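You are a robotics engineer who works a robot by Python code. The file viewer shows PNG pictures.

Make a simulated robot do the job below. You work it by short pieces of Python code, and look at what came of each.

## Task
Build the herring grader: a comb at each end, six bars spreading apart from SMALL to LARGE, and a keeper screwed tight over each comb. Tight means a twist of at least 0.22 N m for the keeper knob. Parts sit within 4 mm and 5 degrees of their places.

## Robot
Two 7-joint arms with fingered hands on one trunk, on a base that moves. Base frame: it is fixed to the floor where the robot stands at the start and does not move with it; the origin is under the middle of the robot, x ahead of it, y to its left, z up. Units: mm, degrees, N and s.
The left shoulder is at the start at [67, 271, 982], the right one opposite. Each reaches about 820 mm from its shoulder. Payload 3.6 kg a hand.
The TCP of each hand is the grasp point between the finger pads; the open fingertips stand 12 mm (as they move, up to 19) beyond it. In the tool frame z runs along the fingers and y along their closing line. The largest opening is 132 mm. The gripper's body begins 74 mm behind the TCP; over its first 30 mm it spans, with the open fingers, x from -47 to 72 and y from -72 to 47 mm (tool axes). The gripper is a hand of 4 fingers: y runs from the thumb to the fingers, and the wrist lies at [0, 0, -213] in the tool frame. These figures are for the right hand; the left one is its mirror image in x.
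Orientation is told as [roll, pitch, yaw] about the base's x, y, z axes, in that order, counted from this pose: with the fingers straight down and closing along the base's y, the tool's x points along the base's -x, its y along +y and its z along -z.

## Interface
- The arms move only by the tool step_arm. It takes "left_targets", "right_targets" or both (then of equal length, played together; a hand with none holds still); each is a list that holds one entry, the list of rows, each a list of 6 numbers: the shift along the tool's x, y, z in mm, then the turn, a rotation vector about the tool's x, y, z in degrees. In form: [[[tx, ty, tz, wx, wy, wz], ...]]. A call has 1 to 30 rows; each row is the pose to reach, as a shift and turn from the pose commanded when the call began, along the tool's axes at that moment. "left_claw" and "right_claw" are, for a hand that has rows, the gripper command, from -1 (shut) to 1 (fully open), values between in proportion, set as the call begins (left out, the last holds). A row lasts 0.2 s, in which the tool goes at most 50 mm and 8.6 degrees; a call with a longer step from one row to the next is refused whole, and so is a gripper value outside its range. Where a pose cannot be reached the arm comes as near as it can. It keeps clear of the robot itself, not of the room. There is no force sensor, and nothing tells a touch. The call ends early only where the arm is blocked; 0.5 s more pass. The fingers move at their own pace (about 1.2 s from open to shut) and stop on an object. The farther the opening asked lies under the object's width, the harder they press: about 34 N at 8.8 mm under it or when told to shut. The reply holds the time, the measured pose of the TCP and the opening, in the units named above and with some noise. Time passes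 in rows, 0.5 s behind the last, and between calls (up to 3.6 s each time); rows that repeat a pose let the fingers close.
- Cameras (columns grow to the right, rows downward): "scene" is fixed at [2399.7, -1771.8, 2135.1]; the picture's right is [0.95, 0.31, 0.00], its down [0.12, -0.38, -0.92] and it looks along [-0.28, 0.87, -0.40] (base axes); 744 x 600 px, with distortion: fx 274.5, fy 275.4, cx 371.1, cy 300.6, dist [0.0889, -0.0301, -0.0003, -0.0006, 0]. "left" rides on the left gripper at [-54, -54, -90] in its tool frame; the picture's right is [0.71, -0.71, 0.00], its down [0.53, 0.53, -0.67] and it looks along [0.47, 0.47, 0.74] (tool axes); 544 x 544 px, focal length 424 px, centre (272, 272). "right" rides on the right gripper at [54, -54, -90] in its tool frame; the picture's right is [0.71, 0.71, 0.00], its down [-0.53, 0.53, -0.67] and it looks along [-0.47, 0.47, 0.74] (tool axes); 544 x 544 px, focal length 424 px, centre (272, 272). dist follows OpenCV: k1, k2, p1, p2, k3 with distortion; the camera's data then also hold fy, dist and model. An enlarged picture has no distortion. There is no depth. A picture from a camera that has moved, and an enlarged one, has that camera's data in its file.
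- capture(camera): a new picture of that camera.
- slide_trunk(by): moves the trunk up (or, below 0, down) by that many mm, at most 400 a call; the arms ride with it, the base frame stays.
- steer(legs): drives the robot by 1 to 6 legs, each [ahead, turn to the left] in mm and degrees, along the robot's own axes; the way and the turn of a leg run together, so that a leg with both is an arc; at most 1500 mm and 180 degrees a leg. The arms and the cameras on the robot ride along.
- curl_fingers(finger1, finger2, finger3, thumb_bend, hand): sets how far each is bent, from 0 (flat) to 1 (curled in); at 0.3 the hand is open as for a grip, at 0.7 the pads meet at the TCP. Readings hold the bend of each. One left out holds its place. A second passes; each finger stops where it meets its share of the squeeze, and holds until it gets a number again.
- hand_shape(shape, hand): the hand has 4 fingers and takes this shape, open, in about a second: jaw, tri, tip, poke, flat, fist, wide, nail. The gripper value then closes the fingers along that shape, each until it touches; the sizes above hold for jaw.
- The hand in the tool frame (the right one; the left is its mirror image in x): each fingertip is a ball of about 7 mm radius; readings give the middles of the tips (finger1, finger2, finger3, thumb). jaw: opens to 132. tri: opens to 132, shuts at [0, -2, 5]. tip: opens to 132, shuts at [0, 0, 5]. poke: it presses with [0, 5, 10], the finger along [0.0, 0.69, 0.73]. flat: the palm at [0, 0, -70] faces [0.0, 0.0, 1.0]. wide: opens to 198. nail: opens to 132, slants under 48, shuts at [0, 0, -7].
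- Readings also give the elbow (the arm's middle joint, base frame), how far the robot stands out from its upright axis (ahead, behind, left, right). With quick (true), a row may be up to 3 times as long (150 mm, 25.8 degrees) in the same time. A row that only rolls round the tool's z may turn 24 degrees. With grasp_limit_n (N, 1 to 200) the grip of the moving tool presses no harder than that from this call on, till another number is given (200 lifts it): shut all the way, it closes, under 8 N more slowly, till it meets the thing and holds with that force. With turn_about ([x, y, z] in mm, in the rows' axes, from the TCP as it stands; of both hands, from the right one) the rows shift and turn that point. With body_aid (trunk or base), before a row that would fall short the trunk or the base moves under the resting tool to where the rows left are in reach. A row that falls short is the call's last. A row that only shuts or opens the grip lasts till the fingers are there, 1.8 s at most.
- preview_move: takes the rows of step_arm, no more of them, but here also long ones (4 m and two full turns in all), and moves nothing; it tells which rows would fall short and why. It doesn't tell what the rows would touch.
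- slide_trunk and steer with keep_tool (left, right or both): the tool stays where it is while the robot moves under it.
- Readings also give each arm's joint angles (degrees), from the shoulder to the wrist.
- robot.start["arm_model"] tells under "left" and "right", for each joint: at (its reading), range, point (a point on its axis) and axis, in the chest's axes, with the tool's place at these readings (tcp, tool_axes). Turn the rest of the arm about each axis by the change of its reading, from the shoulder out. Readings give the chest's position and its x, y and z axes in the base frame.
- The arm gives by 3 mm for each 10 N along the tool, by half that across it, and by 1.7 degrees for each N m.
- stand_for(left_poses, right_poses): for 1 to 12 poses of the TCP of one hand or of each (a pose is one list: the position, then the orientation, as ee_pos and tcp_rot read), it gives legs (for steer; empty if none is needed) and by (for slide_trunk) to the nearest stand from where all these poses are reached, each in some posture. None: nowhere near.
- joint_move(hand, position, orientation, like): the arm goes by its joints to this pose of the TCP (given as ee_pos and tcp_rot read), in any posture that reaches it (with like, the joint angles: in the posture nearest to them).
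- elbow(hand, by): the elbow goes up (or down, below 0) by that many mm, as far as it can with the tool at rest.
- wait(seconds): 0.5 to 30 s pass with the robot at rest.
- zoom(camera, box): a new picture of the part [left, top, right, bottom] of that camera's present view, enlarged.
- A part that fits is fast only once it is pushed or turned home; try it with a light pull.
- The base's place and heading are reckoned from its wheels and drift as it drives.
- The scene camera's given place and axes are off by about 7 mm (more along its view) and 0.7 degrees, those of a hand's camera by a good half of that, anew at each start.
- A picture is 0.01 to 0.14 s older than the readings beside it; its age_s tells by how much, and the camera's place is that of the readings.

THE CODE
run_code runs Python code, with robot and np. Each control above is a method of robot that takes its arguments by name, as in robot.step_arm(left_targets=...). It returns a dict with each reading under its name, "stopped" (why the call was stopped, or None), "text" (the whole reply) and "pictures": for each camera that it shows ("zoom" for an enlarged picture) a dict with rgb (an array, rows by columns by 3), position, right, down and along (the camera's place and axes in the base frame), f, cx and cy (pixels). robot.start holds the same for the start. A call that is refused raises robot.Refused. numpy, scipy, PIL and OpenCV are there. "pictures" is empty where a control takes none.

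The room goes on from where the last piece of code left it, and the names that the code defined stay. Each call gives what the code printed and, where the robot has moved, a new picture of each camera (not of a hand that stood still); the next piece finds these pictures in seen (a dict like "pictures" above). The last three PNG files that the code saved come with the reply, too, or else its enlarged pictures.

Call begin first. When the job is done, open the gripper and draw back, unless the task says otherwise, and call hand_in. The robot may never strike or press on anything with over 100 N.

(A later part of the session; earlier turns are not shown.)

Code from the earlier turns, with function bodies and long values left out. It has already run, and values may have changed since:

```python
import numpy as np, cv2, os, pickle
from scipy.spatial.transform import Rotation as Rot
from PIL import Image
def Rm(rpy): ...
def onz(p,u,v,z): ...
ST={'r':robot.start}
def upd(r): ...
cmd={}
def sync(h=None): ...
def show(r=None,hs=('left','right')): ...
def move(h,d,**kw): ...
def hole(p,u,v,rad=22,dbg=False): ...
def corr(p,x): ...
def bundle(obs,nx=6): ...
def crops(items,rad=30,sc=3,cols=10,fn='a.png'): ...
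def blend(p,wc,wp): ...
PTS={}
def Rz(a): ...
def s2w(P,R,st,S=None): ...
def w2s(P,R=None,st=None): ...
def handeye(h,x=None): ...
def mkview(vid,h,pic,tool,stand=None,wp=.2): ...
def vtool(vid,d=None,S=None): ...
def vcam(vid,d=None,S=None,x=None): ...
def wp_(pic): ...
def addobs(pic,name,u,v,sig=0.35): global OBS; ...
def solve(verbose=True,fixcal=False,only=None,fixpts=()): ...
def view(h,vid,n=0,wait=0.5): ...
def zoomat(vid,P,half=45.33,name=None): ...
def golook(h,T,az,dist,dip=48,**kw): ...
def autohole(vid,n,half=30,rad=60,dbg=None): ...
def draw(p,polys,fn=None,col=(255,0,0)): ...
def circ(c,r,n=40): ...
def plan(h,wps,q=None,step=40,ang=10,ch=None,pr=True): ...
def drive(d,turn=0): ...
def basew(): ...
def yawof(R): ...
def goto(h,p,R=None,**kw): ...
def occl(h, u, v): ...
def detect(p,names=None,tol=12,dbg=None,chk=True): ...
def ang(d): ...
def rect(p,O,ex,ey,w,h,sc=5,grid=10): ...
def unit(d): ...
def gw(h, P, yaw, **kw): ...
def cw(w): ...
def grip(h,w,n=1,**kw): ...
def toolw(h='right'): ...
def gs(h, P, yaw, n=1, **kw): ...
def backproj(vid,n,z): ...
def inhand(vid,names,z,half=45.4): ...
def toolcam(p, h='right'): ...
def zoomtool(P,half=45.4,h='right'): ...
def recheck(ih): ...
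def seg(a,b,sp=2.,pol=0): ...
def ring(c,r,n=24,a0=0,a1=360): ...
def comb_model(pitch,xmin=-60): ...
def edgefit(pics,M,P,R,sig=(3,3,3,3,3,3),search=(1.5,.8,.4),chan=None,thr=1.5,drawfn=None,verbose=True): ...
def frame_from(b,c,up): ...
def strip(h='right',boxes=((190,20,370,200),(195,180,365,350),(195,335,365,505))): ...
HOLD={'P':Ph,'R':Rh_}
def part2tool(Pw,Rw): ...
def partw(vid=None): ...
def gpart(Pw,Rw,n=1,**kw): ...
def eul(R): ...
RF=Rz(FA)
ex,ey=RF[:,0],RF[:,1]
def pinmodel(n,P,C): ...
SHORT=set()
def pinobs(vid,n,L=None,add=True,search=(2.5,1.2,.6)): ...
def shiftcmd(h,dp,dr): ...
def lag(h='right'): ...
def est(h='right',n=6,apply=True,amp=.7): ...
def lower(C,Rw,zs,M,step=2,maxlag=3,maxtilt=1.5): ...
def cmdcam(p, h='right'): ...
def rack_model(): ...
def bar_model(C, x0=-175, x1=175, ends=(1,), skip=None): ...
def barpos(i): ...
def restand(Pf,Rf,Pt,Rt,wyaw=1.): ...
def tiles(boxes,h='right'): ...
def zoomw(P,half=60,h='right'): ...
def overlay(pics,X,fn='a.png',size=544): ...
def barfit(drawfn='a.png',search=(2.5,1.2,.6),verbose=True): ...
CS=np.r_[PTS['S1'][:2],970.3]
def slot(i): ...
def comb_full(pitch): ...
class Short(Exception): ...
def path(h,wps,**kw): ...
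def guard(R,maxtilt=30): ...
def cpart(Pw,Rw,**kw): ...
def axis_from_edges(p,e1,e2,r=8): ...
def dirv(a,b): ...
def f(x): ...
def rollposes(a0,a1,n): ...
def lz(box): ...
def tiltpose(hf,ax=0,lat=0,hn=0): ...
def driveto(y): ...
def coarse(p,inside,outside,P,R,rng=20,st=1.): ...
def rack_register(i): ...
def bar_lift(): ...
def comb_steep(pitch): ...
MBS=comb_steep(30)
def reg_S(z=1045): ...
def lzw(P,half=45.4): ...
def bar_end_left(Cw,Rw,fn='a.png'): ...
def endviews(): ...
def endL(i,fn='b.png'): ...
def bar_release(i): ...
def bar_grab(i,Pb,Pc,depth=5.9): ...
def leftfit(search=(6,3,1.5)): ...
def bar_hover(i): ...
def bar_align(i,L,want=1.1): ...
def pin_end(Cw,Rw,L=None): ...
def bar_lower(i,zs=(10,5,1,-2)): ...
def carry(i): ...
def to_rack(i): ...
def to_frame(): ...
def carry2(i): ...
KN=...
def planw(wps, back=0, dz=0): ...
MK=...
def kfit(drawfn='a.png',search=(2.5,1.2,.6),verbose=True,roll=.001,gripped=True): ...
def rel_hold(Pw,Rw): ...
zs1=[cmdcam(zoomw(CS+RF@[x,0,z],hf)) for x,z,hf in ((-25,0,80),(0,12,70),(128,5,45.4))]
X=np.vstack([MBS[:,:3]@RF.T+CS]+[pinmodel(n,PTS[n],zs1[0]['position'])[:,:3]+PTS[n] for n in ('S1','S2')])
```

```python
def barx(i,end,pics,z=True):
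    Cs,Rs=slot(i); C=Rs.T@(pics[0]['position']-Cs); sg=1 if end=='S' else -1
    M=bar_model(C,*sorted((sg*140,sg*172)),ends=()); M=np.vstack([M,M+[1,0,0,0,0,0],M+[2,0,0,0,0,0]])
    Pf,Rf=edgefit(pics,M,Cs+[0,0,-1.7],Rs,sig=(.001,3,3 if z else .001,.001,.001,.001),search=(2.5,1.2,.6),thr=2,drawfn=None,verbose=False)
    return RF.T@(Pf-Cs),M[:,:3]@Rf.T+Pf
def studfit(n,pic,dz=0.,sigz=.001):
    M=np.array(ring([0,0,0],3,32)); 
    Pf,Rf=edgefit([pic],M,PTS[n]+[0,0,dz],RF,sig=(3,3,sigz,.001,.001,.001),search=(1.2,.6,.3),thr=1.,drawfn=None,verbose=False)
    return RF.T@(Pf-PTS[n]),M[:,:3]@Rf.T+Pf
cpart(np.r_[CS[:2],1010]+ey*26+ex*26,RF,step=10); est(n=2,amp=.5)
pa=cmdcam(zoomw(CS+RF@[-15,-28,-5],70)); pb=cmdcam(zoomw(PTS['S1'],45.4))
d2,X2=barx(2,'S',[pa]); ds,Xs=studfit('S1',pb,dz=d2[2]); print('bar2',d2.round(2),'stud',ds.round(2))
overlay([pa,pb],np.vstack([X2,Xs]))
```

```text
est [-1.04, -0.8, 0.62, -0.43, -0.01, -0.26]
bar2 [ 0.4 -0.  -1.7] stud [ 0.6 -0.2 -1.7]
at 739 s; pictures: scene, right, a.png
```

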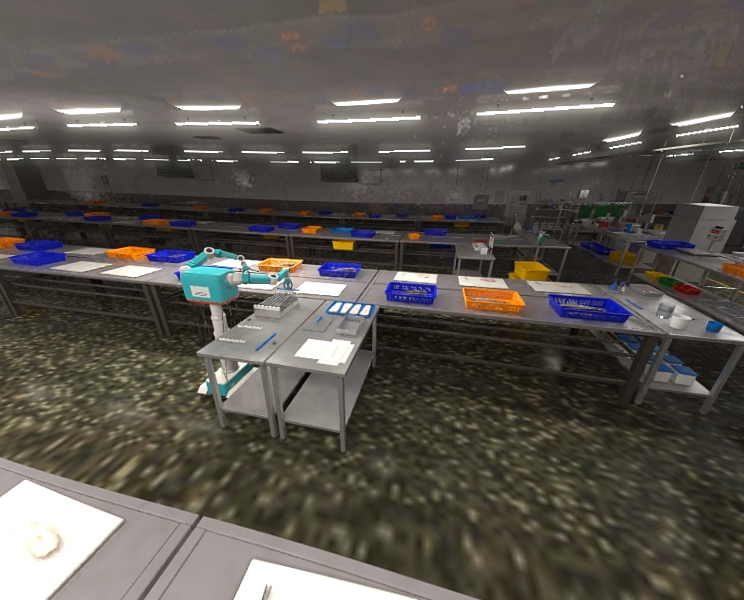

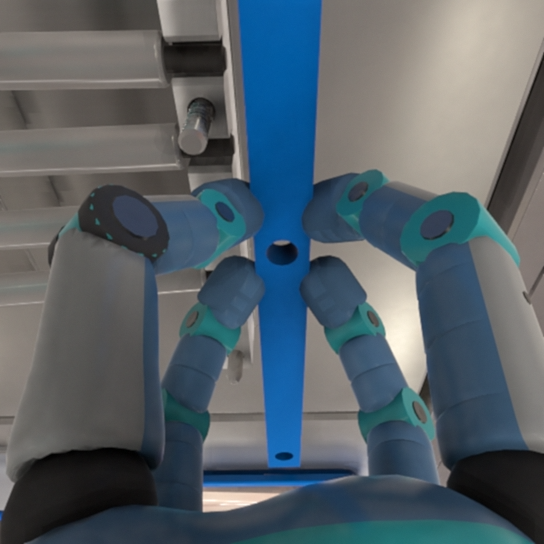

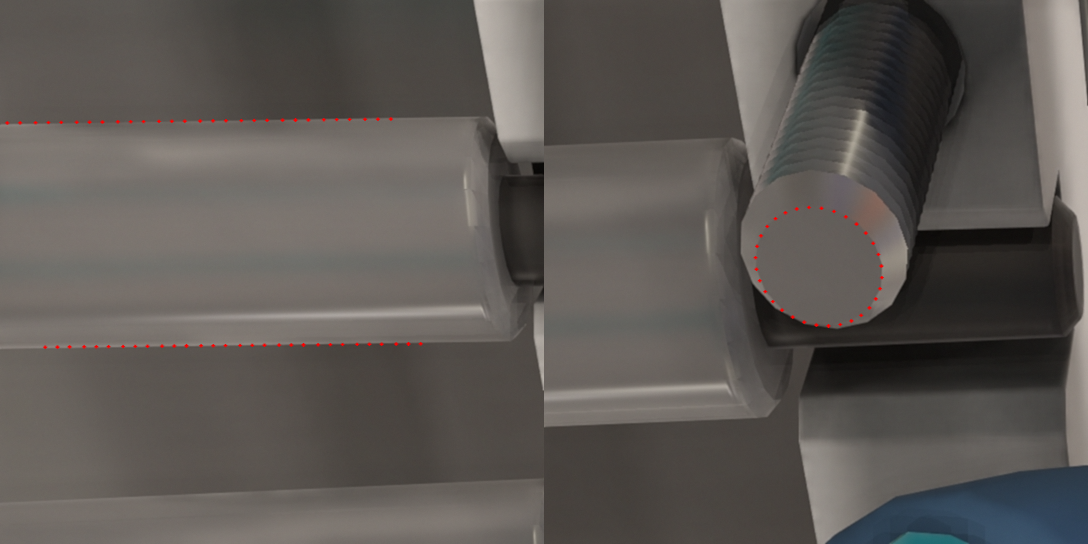

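```python
KT=PTS['S1'].copy(); KT[2]=0; KT=KT+ex*.3+ey*-.1
cpart(KT+[0,0,1008],RF,step=8); cpart(KT+[0,0,1003.5],RF,step=2); est(n=4,amp=.4); cpart(KT+[0,0,1003],RF)
HOLD['P'],HOLD['R']=kfit(None); print(HOLD['P'])
pa=cmdcam(zoomw(CS+RF@[-15,-30,-5],60)); d2,X2=barx(2,'S',[pa]); print('bar2',d2.round(2))
def lviews(pts,fn='b.png',half=45.4,size=544):
    zs=[lzw(P,half) for P in pts]
    Image.fromarray(np.hstack([cv2.resize(z['rgb'][::-1,::-1],(size,size),interpolation=cv2.INTER_CUBIC) for z in zs])).save(fn); return zs
zl=lviews([PTS['S0']+[0,0,4],PTS['S1']+[0,0,0],PTS['S2']]); overlay([pa],X2)
```

```text
est [1.16, -0.24, 0.02, 0.16, -0.0, 0.03]
edges 161 inl 161 med 0.29 dx [-0.04, 0.06, -0.03, -0.0, -0.14, -0.12] sd [0.11, 0.01, 0.12, 0.0, 0.04, 0.01]
[-0.1 -0.2  3.3]
bar2 [ 0.8 -0.  -1.9]
at 746 s; pictures: scene, right, b.png, a.png
```

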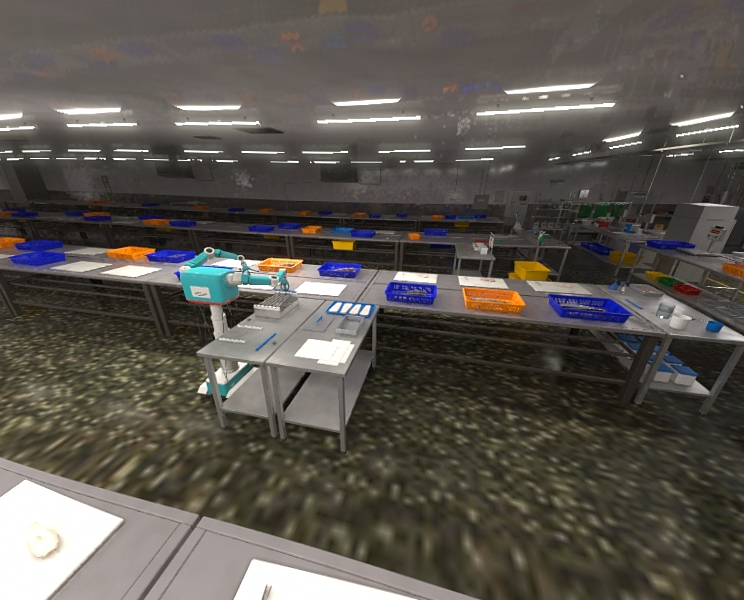

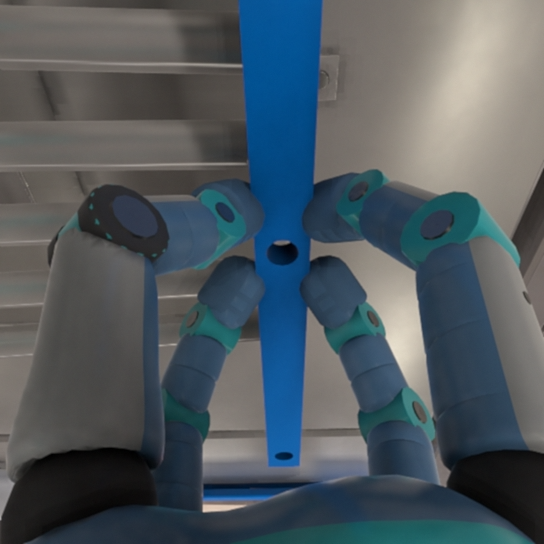

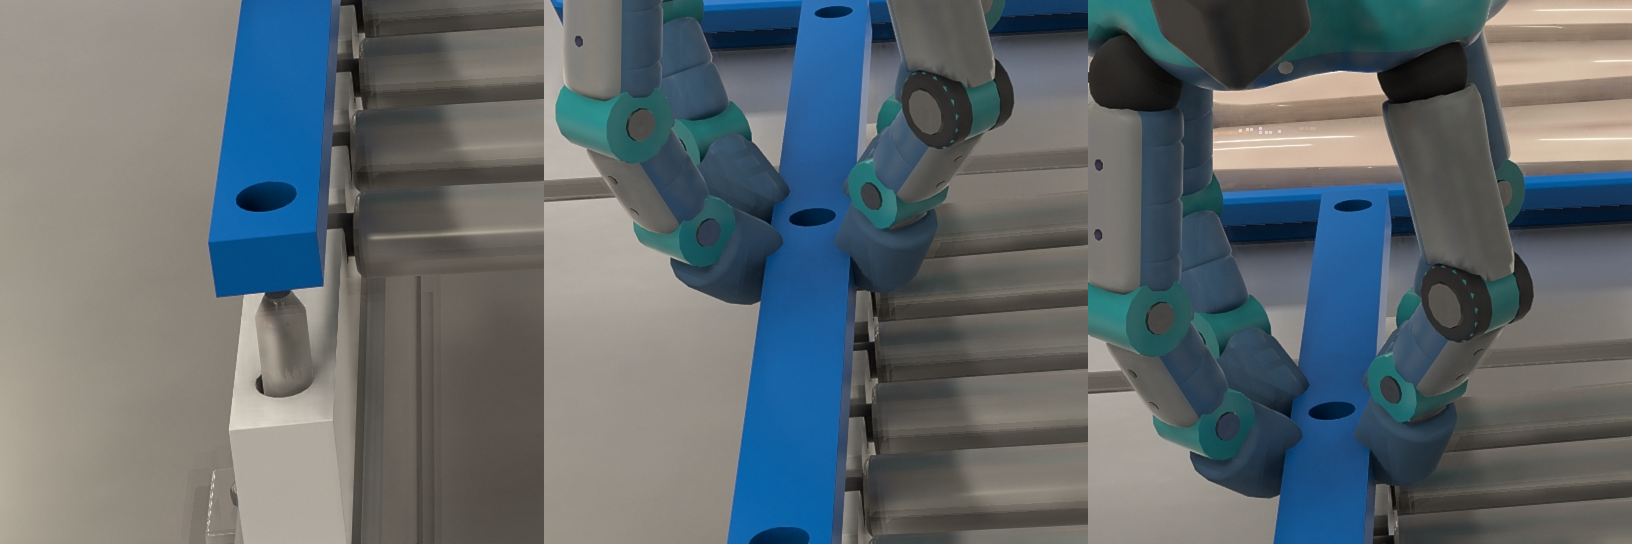

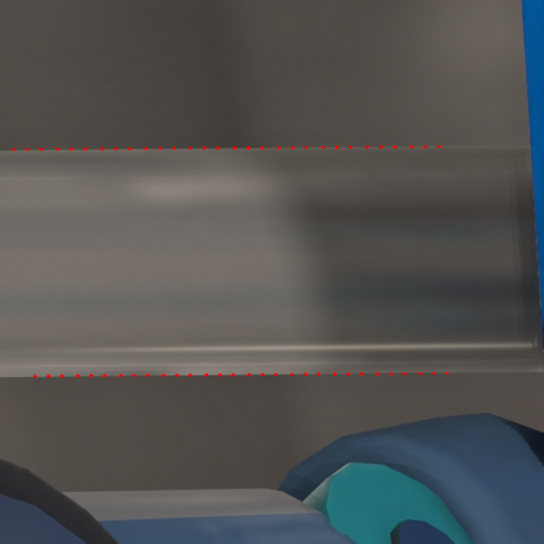

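```python
KT=KT+ex*.7-ey*.4
def klower(KT,zs,step=1.,maxlag=2.2,maxtilt=1.2):
    for z in zs:
        cpart(np.r_[KT[:2],z],RF,step=step); l=lag(); Pn,Rn=kfit('a.png',verbose=False)
        d=np.r_[HOLD['R'].T@(Pn-HOLD['P']),Rot.from_matrix(HOLD['R'].T@Rn).as_rotvec(degrees=True)]
        print(z,'lag',l.round(1).tolist(),'in hand',d.round(1).tolist())
        if l[2]+d[2]>maxlag or abs(d[4])>maxtilt: return False
    return True
print(klower(KT,(1001,998.5,996,993))); zl=lviews([PTS['S0']+[0,0,0],PTS['S1']+[0,0,0]],size=816)
```

```text
1001 lag [-1.3, 0.7, -0.3, 0.0, -0.2, 0.1] in hand [-0.0, 0.0, 0.0, -0.0, 0.1, -0.0]
998.5 lag [-1.1, -0.0, 0.2, 0.1, -0.3, 0.1] in hand [0.0, 0.0, 0.0, -0.0, 0.1, -0.0]
996 lag [-1.6, 0.4, 0.5, -0.0, -0.3, 0.1] in hand [-0.0, 0.0, 0.0, -0.0, 0.0, -0.0]
993 lag [-1.0, -0.3, -0.1, 0.1, -0.3, 0.1] in hand [0.0, 0.0, -0.0, -0.0, 0.0, -0.0]
True
at 750 s; pictures: scene, right, a.png, b.png
```

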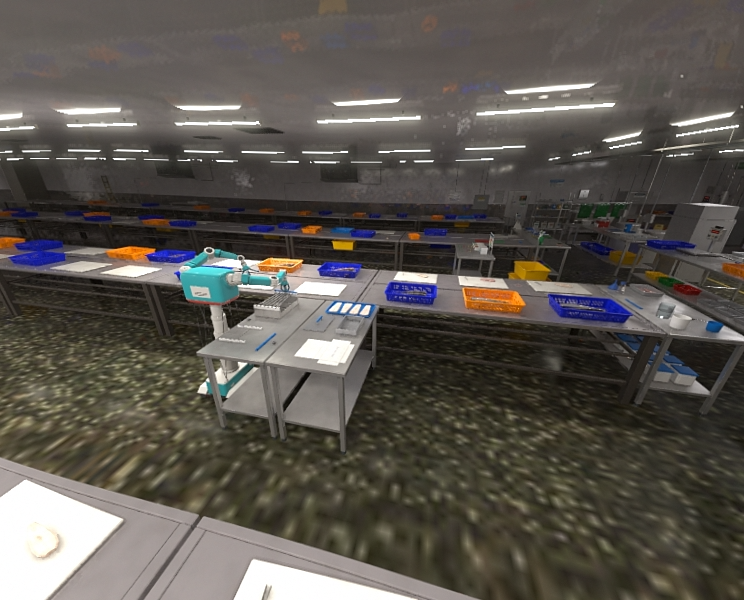

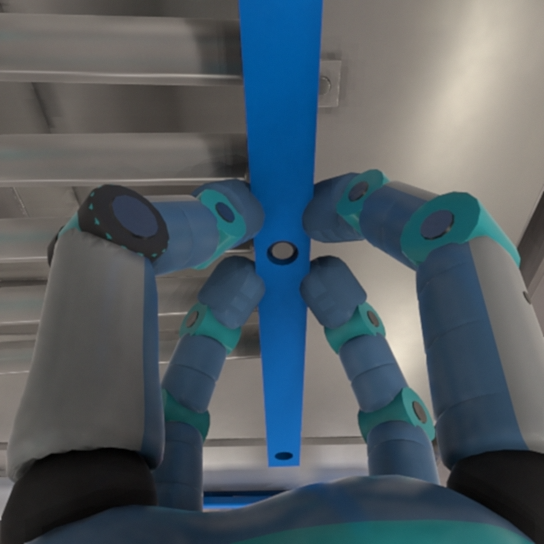

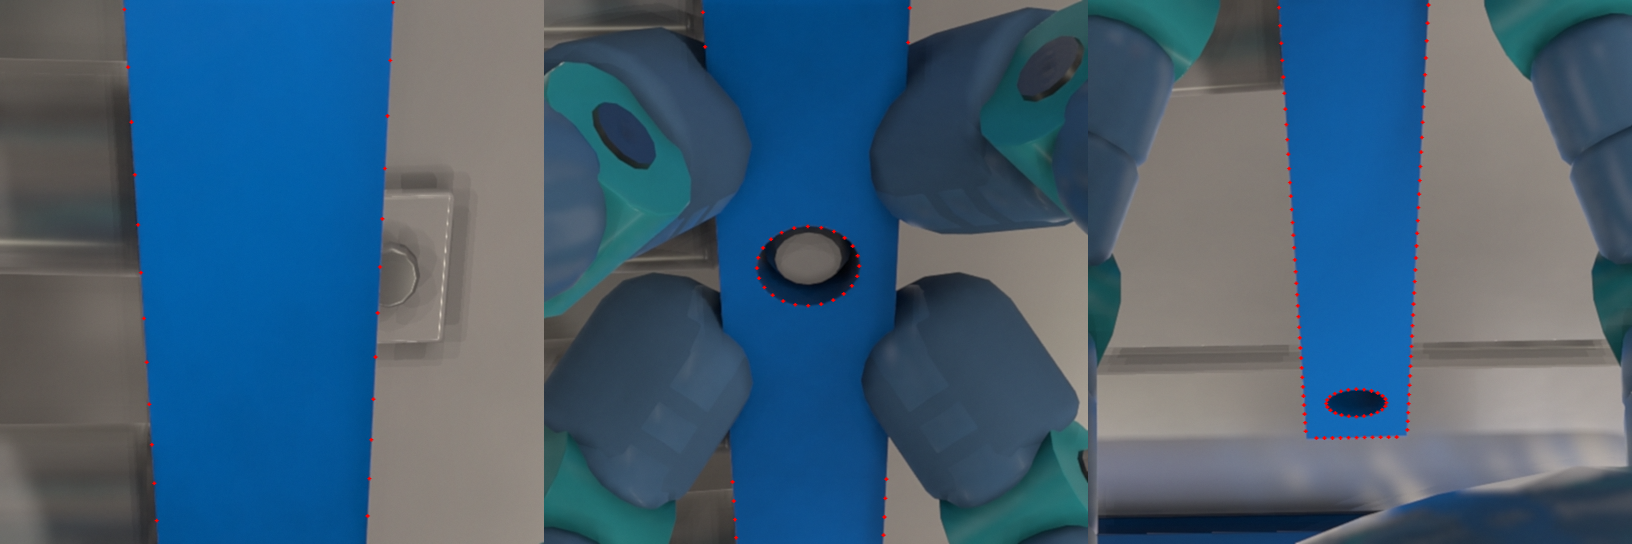

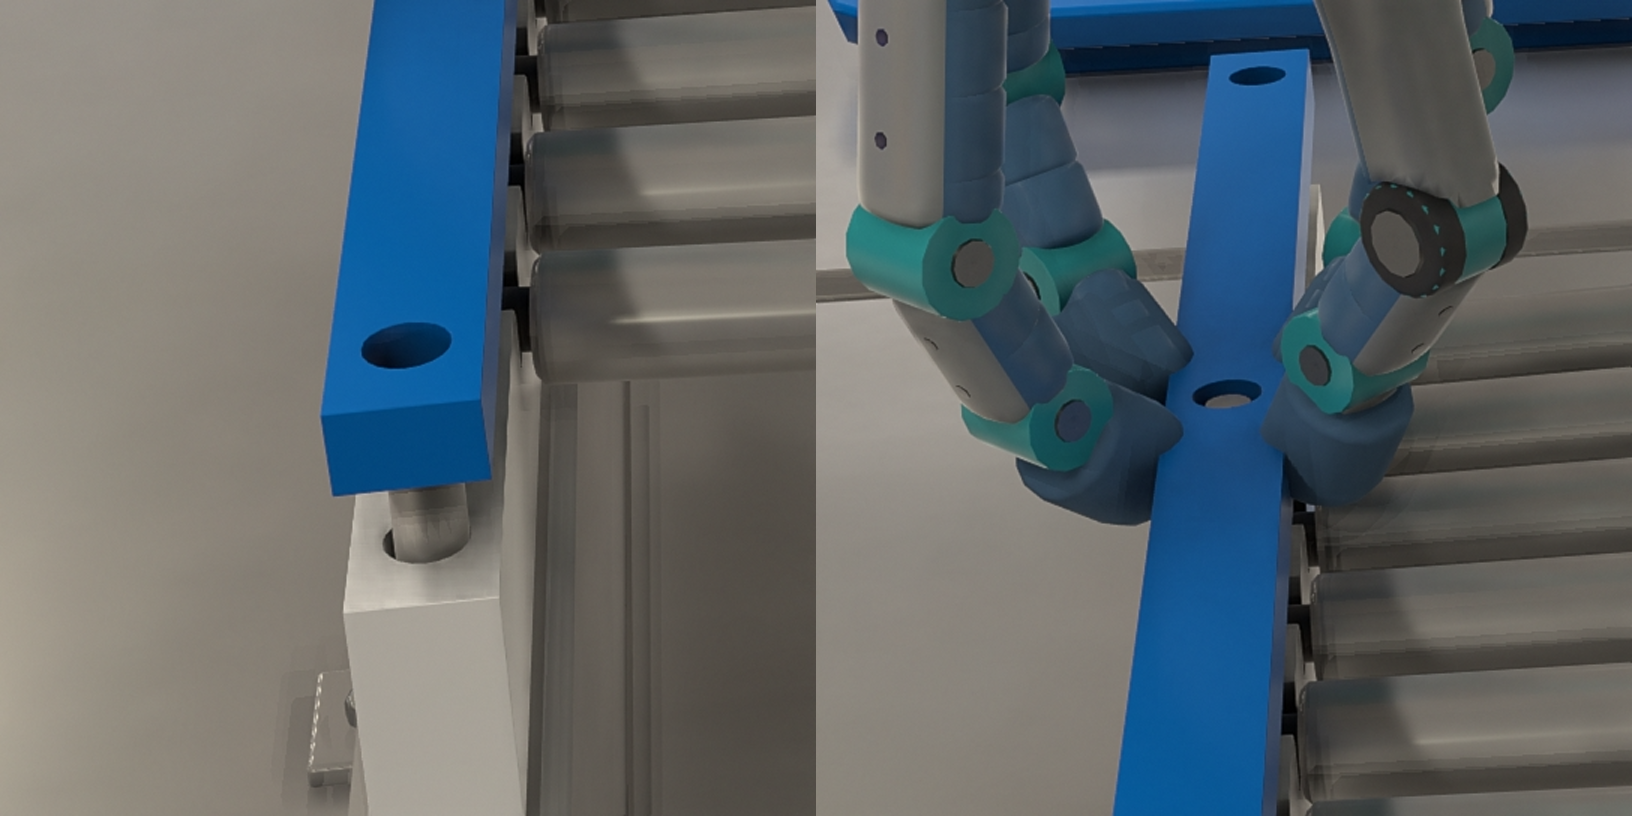

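```python
print(klower(KT,(989,985,982.5,981),step=1.3)); zl=lviews([PTS['S0']+[0,0,-6],PTS['S1']+[0,0,-5]],size=816)
```

```text
989 lag [-1.6, -0.2, -0.2, 0.0, -0.2, 0.1] in hand [0.0, 0.0, 0.0, -0.0, 0.1, -0.0]
985 lag [-0.2, -0.3, -1.1, 0.0, -0.2, 0.1] in hand [-0.1, 0.0, 0.0, -0.0, 0.0, -0.1]
982.5 lag [-2.1, -0.7, -1.5, 0.1, -0.3, -0.2] in hand [-0.1, 0.0, 0.1, -0.0, 0.0, -0.1]
981 lag [0.2, 0.9, 0.2, 0.2, -0.2, 0.1] in hand [-0.1, 0.0, 0.1, -0.0, 0.0, -0.1]
True
at 754 s; pictures: scene, right, a.png, b.png
```

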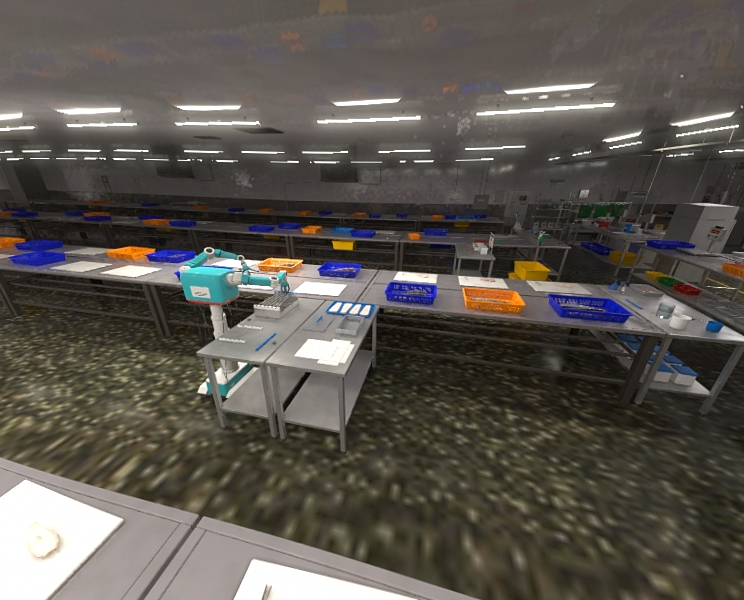

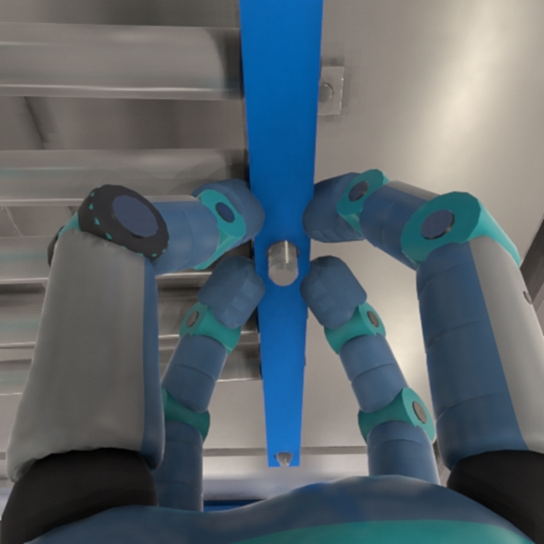

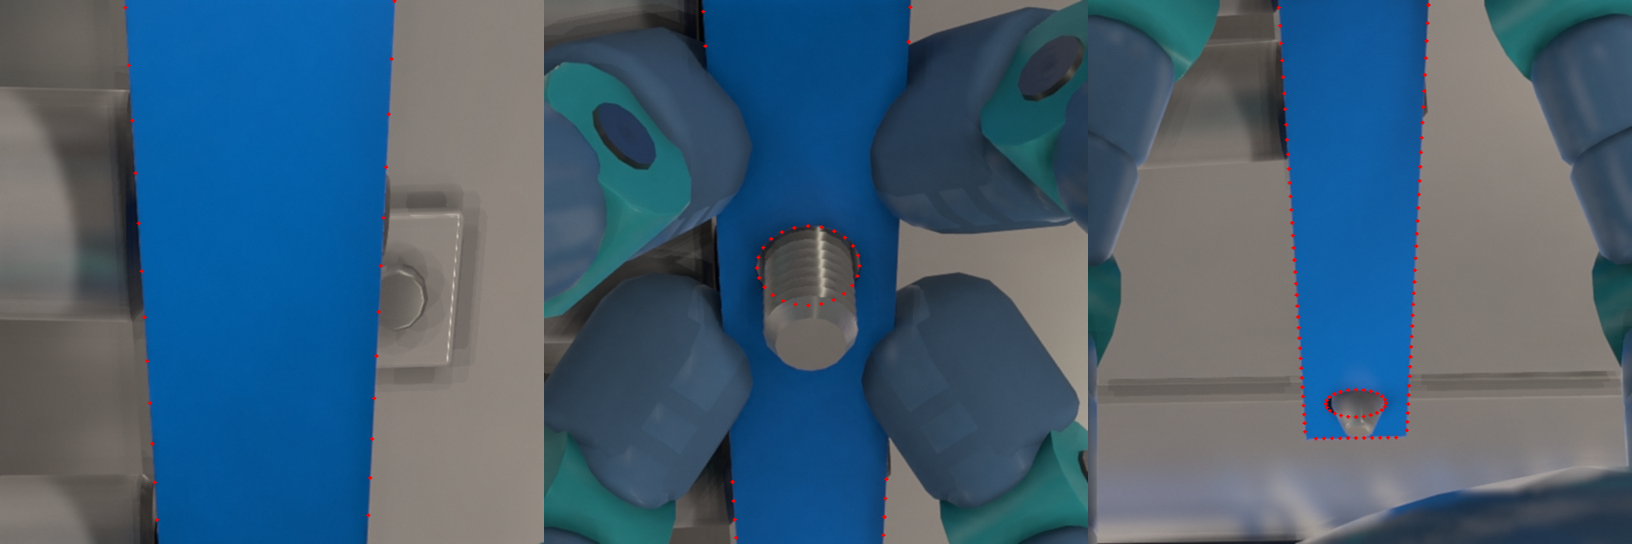

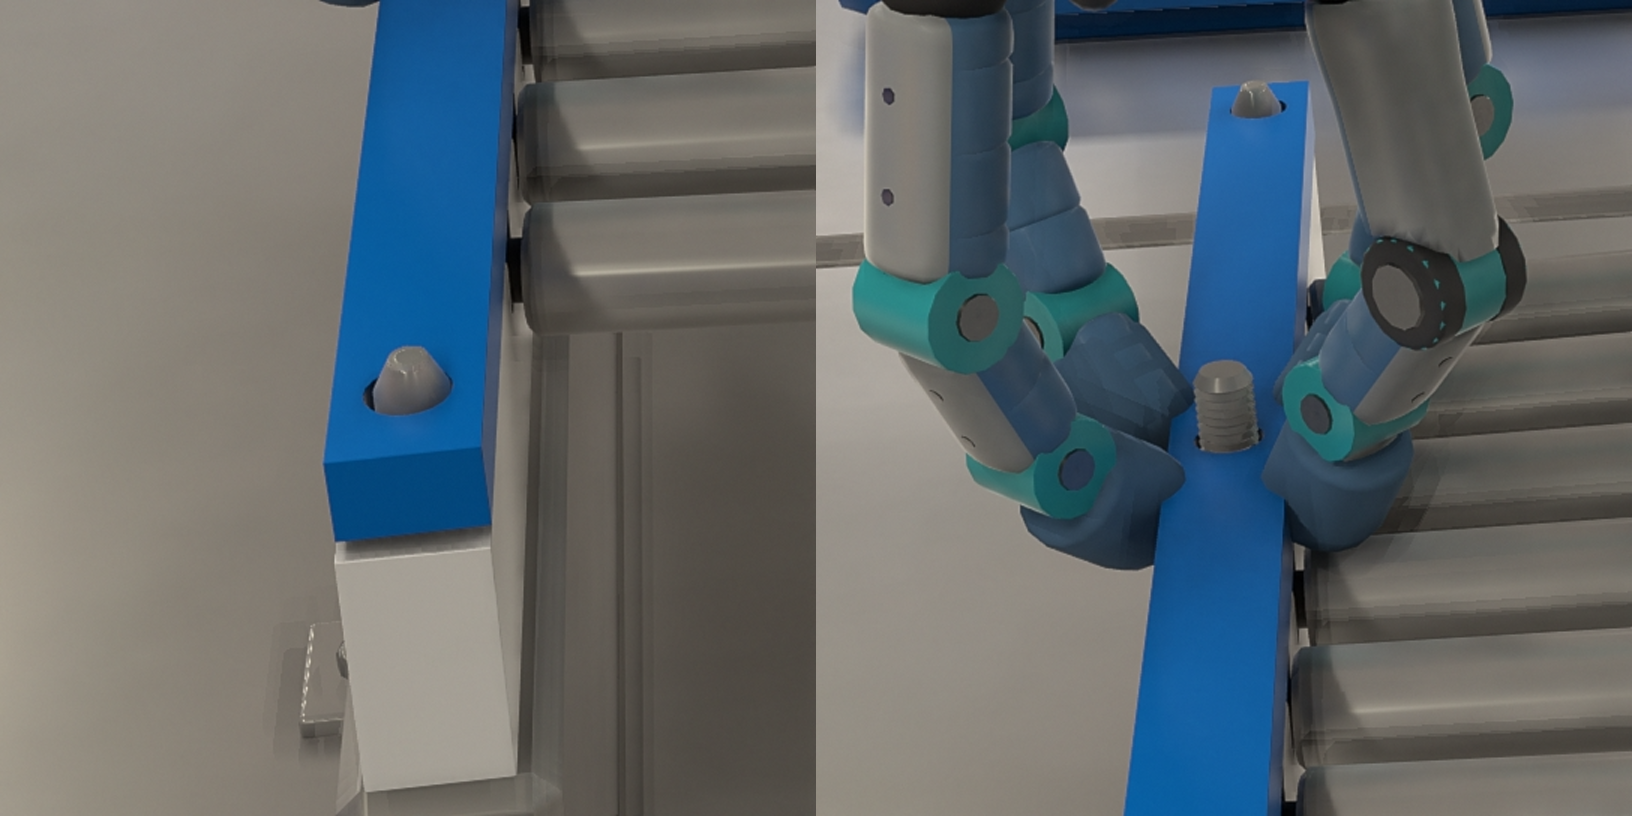

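```python
print(klower(KT,(980,),step=1))
grip('right',28,1); grip('right',32,1); move('right',[0,0,20],step=4); grip('right',60,1); move('right',[0,0,40],step=15)
zl=lviews([PTS['S0']+[0,0,-6],PTS['S1']+[0,0,-5]],size=816); show(hs=['right'])
```

```text
980 lag [-0.3, 0.3, 0.0, 0.2, -0.2, 0.1] in hand [-0.1, 0.1, 0.1, -0.0, 0.0, -0.1]
True
w 27.2 tips [[18.8, -0.3, 5.3], [-0.1, 19.8, 4.9], [-18.2, -0.6, 4.3], [-0.1, -18.3, 3.9]] bend [0.63, 0.62, 0.64, 0.62]
w 32.6 tips [[21.1, 0.9, 5.3], [0.1, 20.9, 4.5], [-19.2, 0.4, 3.3], [0.2, -21.6, 4.0]] bend [0.62, 0.62, 0.62, 0.6]
w 59.6 tips [[36.3, 0.4, 5.9], [0.5, 36.4, 4.7], [-36.9, 0.0, 4.2], [-0.1, -36.8, 4.7]] bend [0.52, 0.52, 0.52, 0.52]
right [ 616.3  714.1 1042.6] [  0.3  -0.2 -43.1] w 59.5 q [ 54  61 -40  73  75 -98  64] el [ 688  435 1229]
 t 760.0 base [197.6, 163.9, 93.1] chest [195.8, 165.4, 1274.7] trunk [-552.0, 123.0] stopped None
at 760 s; pictures: scene, right, a.png, b.png
```

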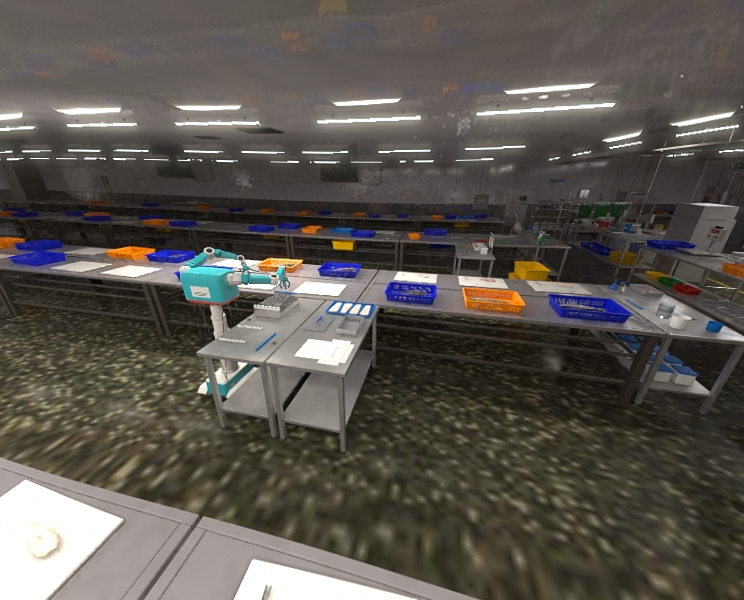

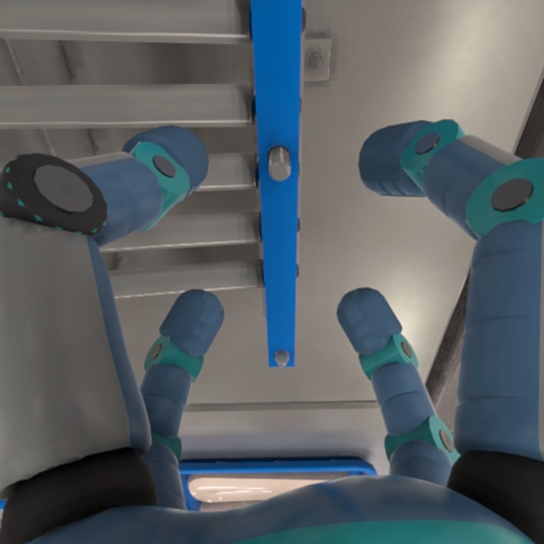

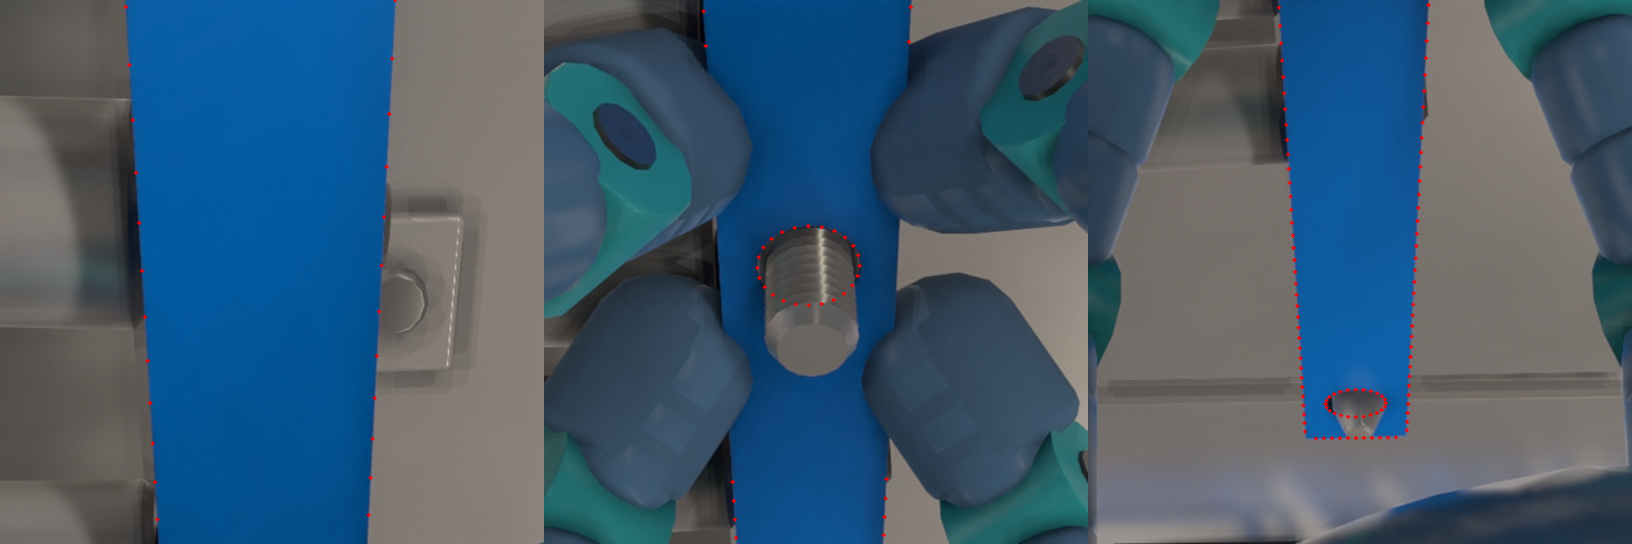

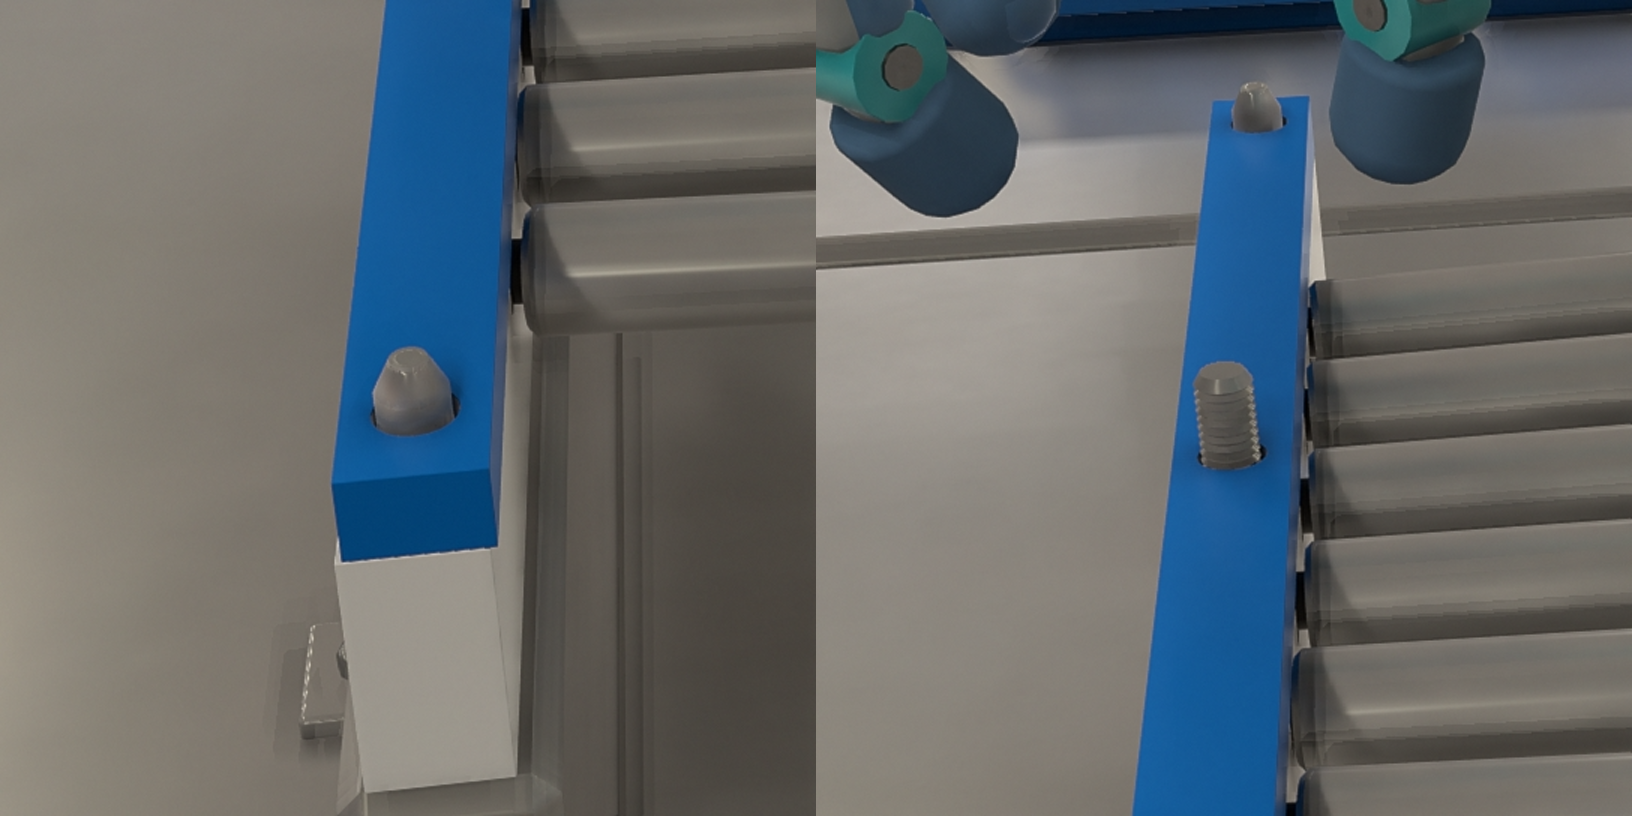

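```python
def planw2(wps,back=0,pre=()):
    q=None; old=cmd['right']; d=np.array([np.cos(np.radians(94)),np.sin(np.radians(94)),0])*back
    try:
        for P,y,dd in [(P,y,0) for P,y in pre]+[(P,y,1) for P,y in wps]:
            p,R=w2s(np.array(P,float)-d*dd,Rm([0,0,y]) if np.isscalar(y) else y)
            q=plan('right',[(p,R)],q=q); cmd['right']=(p,R)
    finally: cmd['right']=old
print(cmdcam(dict(),'left')['position'])
for b in (-374,-430,-520):
    print(b); planw2([([860,150,1060],40),([914,-50,1000],48),([914,-50,862],48),([914,-50,1030],48),([627,364,1030],-41),([627,364,980],-41),([627,364,1060],0),([998,-58,1000],20),([998,-58,868],20)],b,pre=[([640,640,1070],0)])
```

```text
[ 121.7  672.  1203.2]
-374
  end q [42, 83, -38, 98, 89, -92, 28] worst err 0.0 min margin 18 elbow z 1232
  end q [18, 113, -47, 89, 116, -64, -51] worst err 0.0 min margin 28 elbow z 1293
  end q [22, 127, -92, 99, 145, -34, -99] worst err 0.0 min margin 19 elbow z 1408
  end q [19, 106, -98, 87, 151, -21, -104] worst err 0.0 min margin 13 elbow z 1334
  end q [25, 131, -92, 100, 143, -39, -98] worst err 0.0 min margin 16 elbow z 1362
  end q [57, 64, -50, 74, 81, -91, 64] worst err 0.0 min margin 16 elbow z 1242
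  end q [54, 62, -53, 72, 79, -85, 63] worst err 0.0 min margin 27 elbow z 1221
  end q [61, 67, -53, 75, 85, -92, 23] worst err 0.0 min margin 23 elbow z 1229
  end q [28, 118, -102, 73, 157, -47, -87] worst err 0.0 min margin 7 elbow z 1269
  end q [-21, 95, -47, 59, 145, -42, -81] worst err 0.2 min margin 3 elbow z 1279
-430
  end q [42, 83, -38, 98, 89, -92, 28] worst err 0.0 min margin 18 elbow z 1232
  end q [24, 99, -37, 79, 103, -78, -47] worst err 0.0 min margin 27 elbow z 1289
  end q [11, 124, -75, 95, 141, -38, -89] worst err 0.0 min margin 23 elbow z 1354
  end q [9, 103, -77, 84, 132, -29, -84] worst err 0.0 min margin 26 elbow z 1318
  end q [15, 127, -77, 96, 141, -42, -90] worst err 0.0 min margin 20 elbow z 1347
  end q [65, 53, -53, 51, 78, -91, 53] worst err 0.0 min margin 21 elbow z 1243
  end q [62, 50, -54, 48, 77, -86, 52] worst err 0.0 min margin 27 elbow z 1222
  end q [69, 55, -56, 52, 81, -93, 13] worst err 0.0 min margin 22 elbow z 1230
  end q [18, 114, -83, 70, 149, -50, -77] worst err 0.0 min margin 15 elbow z 1263
  end q [12, 95, -82, 57, 151, -42, -80] worst err 0.0 min margin 13 elbow z 1276
-520
  end q [42, 83, -38, 98, 89, -92, 28] worst err 0.0 min margin 18 elbow z 1232
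  end q [47, 80, -42, 55, 87, -90, -51] worst err 0.0 min margin 25 elbow z 1272
  end q [7, 114, -54, 86, 125, -51, -72] worst err 0.0 min margin 29 elbow z 1281
  end q [9, 93, -57, 73, 112, -45, -69] worst err 0.0 min margin 38 elbow z 1270
  end q [10, 117, -55, 87, 128, -53, -74] worst err 0.0 min margin 30 elbow z 1299
  end q [79, 35, -68, 11, 86, -80, 35] worst err 35.8 min margin 9 elbow z 1250
  end q [76, 34, -78, 11, 96, -74, 35] worst err 40.2 min margin 9 elbow z 1241
  end q [83, 37, -87, 11, 105, -81, -6] worst err 38.5 min margin 9 elbow z 1250
  end q [47, 105, -97, 60, 134, -59, -64] worst err 18.6 min margin 9 elbow z 1278
  end q [32, 86, -94, 43, 146, -50, -73] worst err 0.0 min margin 18 elbow z 1245
at 760 s; pictures: none, as the robot has not moved
```

```python
grip('right',44,1); gw('right',[740,560,1080],40); driveto(-325); upd(robot.wait(seconds=2)); sync()
K1=PTS['k1b'].copy(); K1[2]=858.6; RK1=Rz(ang(PTS['k1c']-PTS['k1a'])); yk=eul(RK1)[2]-45
gw('right',[*K1[:2],1030],yk); gw('right',[*K1[:2],935],yk,step=25); est(n=4)
zz=[cmdcam(zoomw(K1+RK1@[x,0,0],hf)) for x,hf in ((-5,70),(60,60),(128,45.4))]
overlay(zz,MK[:,:3]@RK1.T+K1); show()
```

```text
w 42.4 tips [[27.1, 0.9, 5.3], [0.3, 28.3, 4.4], [-27.8, -0.1, 5.8], [-0.4, -28.1, 5.2]] bend [0.58, 0.57, 0.57, 0.57]
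stand 31 [227.0, -355.2, 93.3] None
(array([ 223.6, -330.9]), np.float64(93.98), np.float64(255.9))
est [-0.34, -1.42, -1.22, -0.19, -0.16, -0.25]
left [ 271.4  114.4 1150.2] [  16.7   15.9 -139.3] w 195.3 q [ 114   23 -104   73  -38   55   89] el [ -34  -43 1423]
right [919.5 -83.6 934.3] [-0.3  0.  46.9] w 44.5 q [  4 104 -50  82 117 -48 -68] el [ 817 -283 1335]
 t 774.3 base [227.0, -354.7, 93.4] chest [225.9, -356.6, 1278.0] trunk [-556.0, 120.0] stopped None
at 774 s; pictures: scene, right, left, a.png
```

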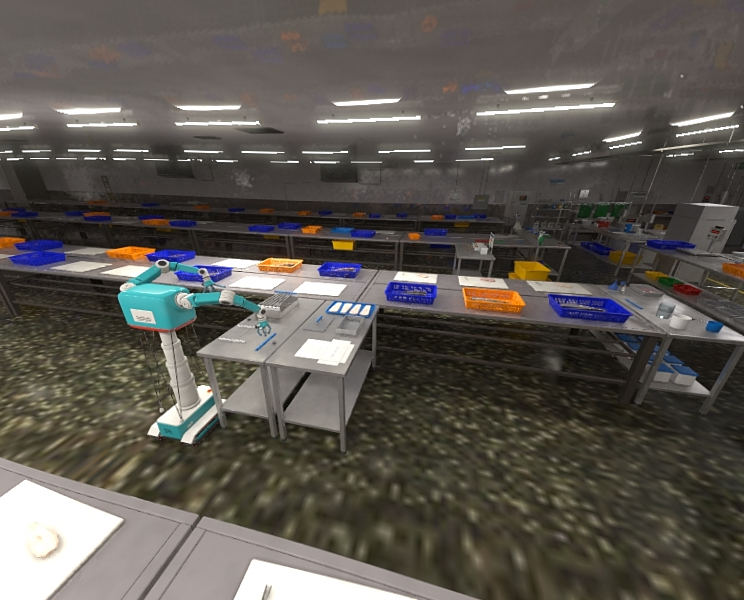

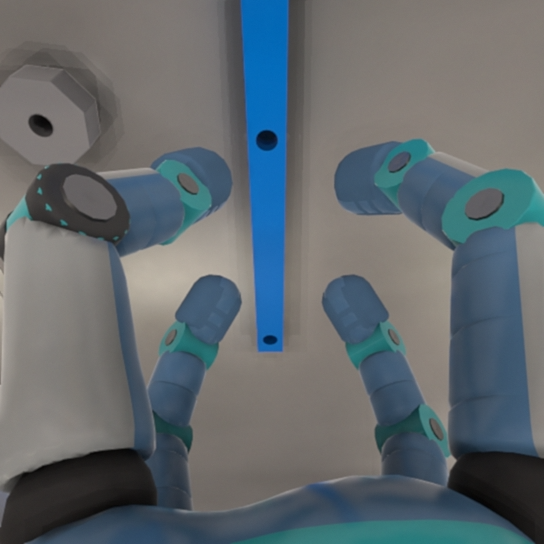

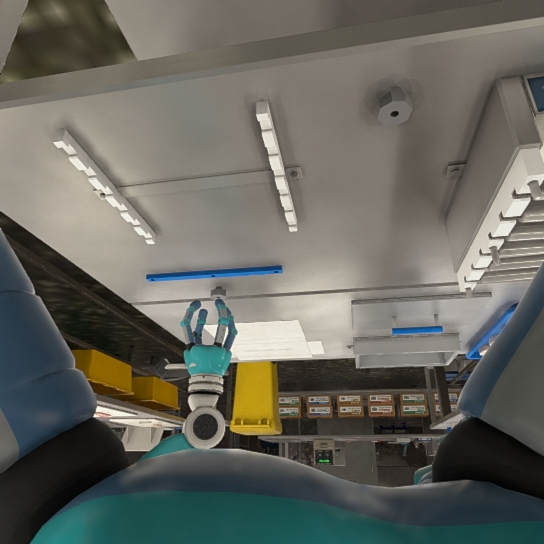

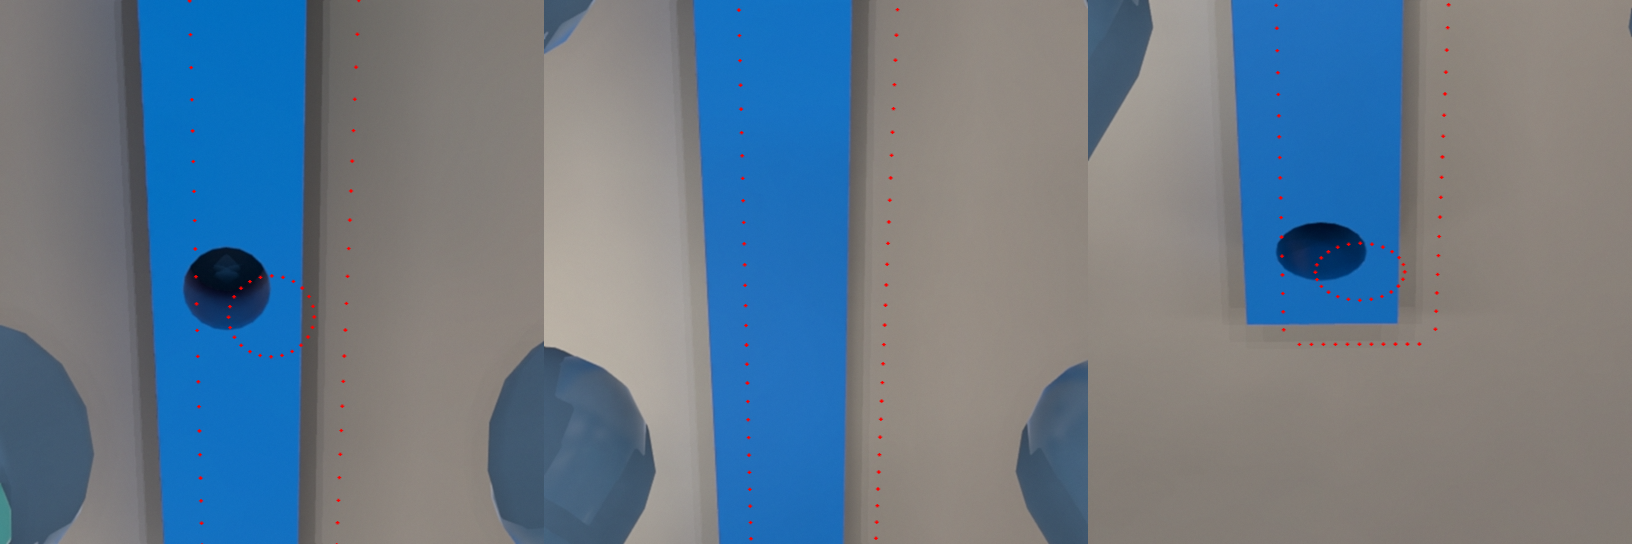

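```python
P0_=onz(zz[0],227,288,858.6)
Pf,Rf=edgefit(zz,MK,P0_,RK1,sig=(3,3,3,.001,.5,1),search=(2,1,.5),thr=4,drawfn='b.png'); print(Pf,eul(Rf))
restand(Pf,Rf,np.r_[K1[:2],Pf[2]],RK1); K1[2]=Pf[2]
KN['n2']=cmdcam(robot.zoom(camera='right',box=[0,50,130,180])['pictures']['zoom']); Image.fromarray(KN['n2']['rgb']).resize((1088,1088),Image.LANCZOS).save('c.png')
gw('right',np.r_[K1[:2],885],yk,step=15); est(n=2,amp=.5); gw('right',np.r_[K1[:2],868],yk,step=5); est(n=4,amp=.5)
Pq,Rq=rel_hold(K1,RK1); Po,Ro=kfit(gripped=False); print('keeper from TCP',Rq@Po,eul(Rq@Ro),Pq); show(hs=['right'])
```

```text
edges 178 inl 178 med 0.18 dx [0.54, -0.02, -0.82, -0.0, -0.14, 0.35] sd [0.13, 0.01, 0.27, 0.0, 0.08, 0.01]
[918.6 -52.7 857.8] [-0.0, -0.14, 93.21]
restand [-4.89, 2.5, 0.0] -0.35
est [-0.53, -0.98, 2.01, 0.22, 0.09, 0.01]
est [0.47, 0.85, -1.02, 0.24, 0.1, 0.02]
edges 191 inl 191 med 0.2 dx [0.32, 0.61, 0.85, -0.0, -0.12, 0.06] sd [0.1, 0.01, 0.12, 0.0, 0.04, 0.01]
keeper from TCP [-1.1 -0.6 -8.3] [-0.0, -0.12, 92.92] [914.1 -49.4 867. ]
right [925.7 -84.5 867. ] [ 0.2 -0.1 47.6] w 44.5 q [  5  92 -51  72 111 -47 -70] el [ 818 -274 1272]
 t 779.0 base [227.0, -354.7, 93.4] chest [225.9, -356.6, 1278.0] trunk [-556.0, 120.0] stopped None
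at 779 s; pictures: scene, right, b.png, c.png, a.png
```

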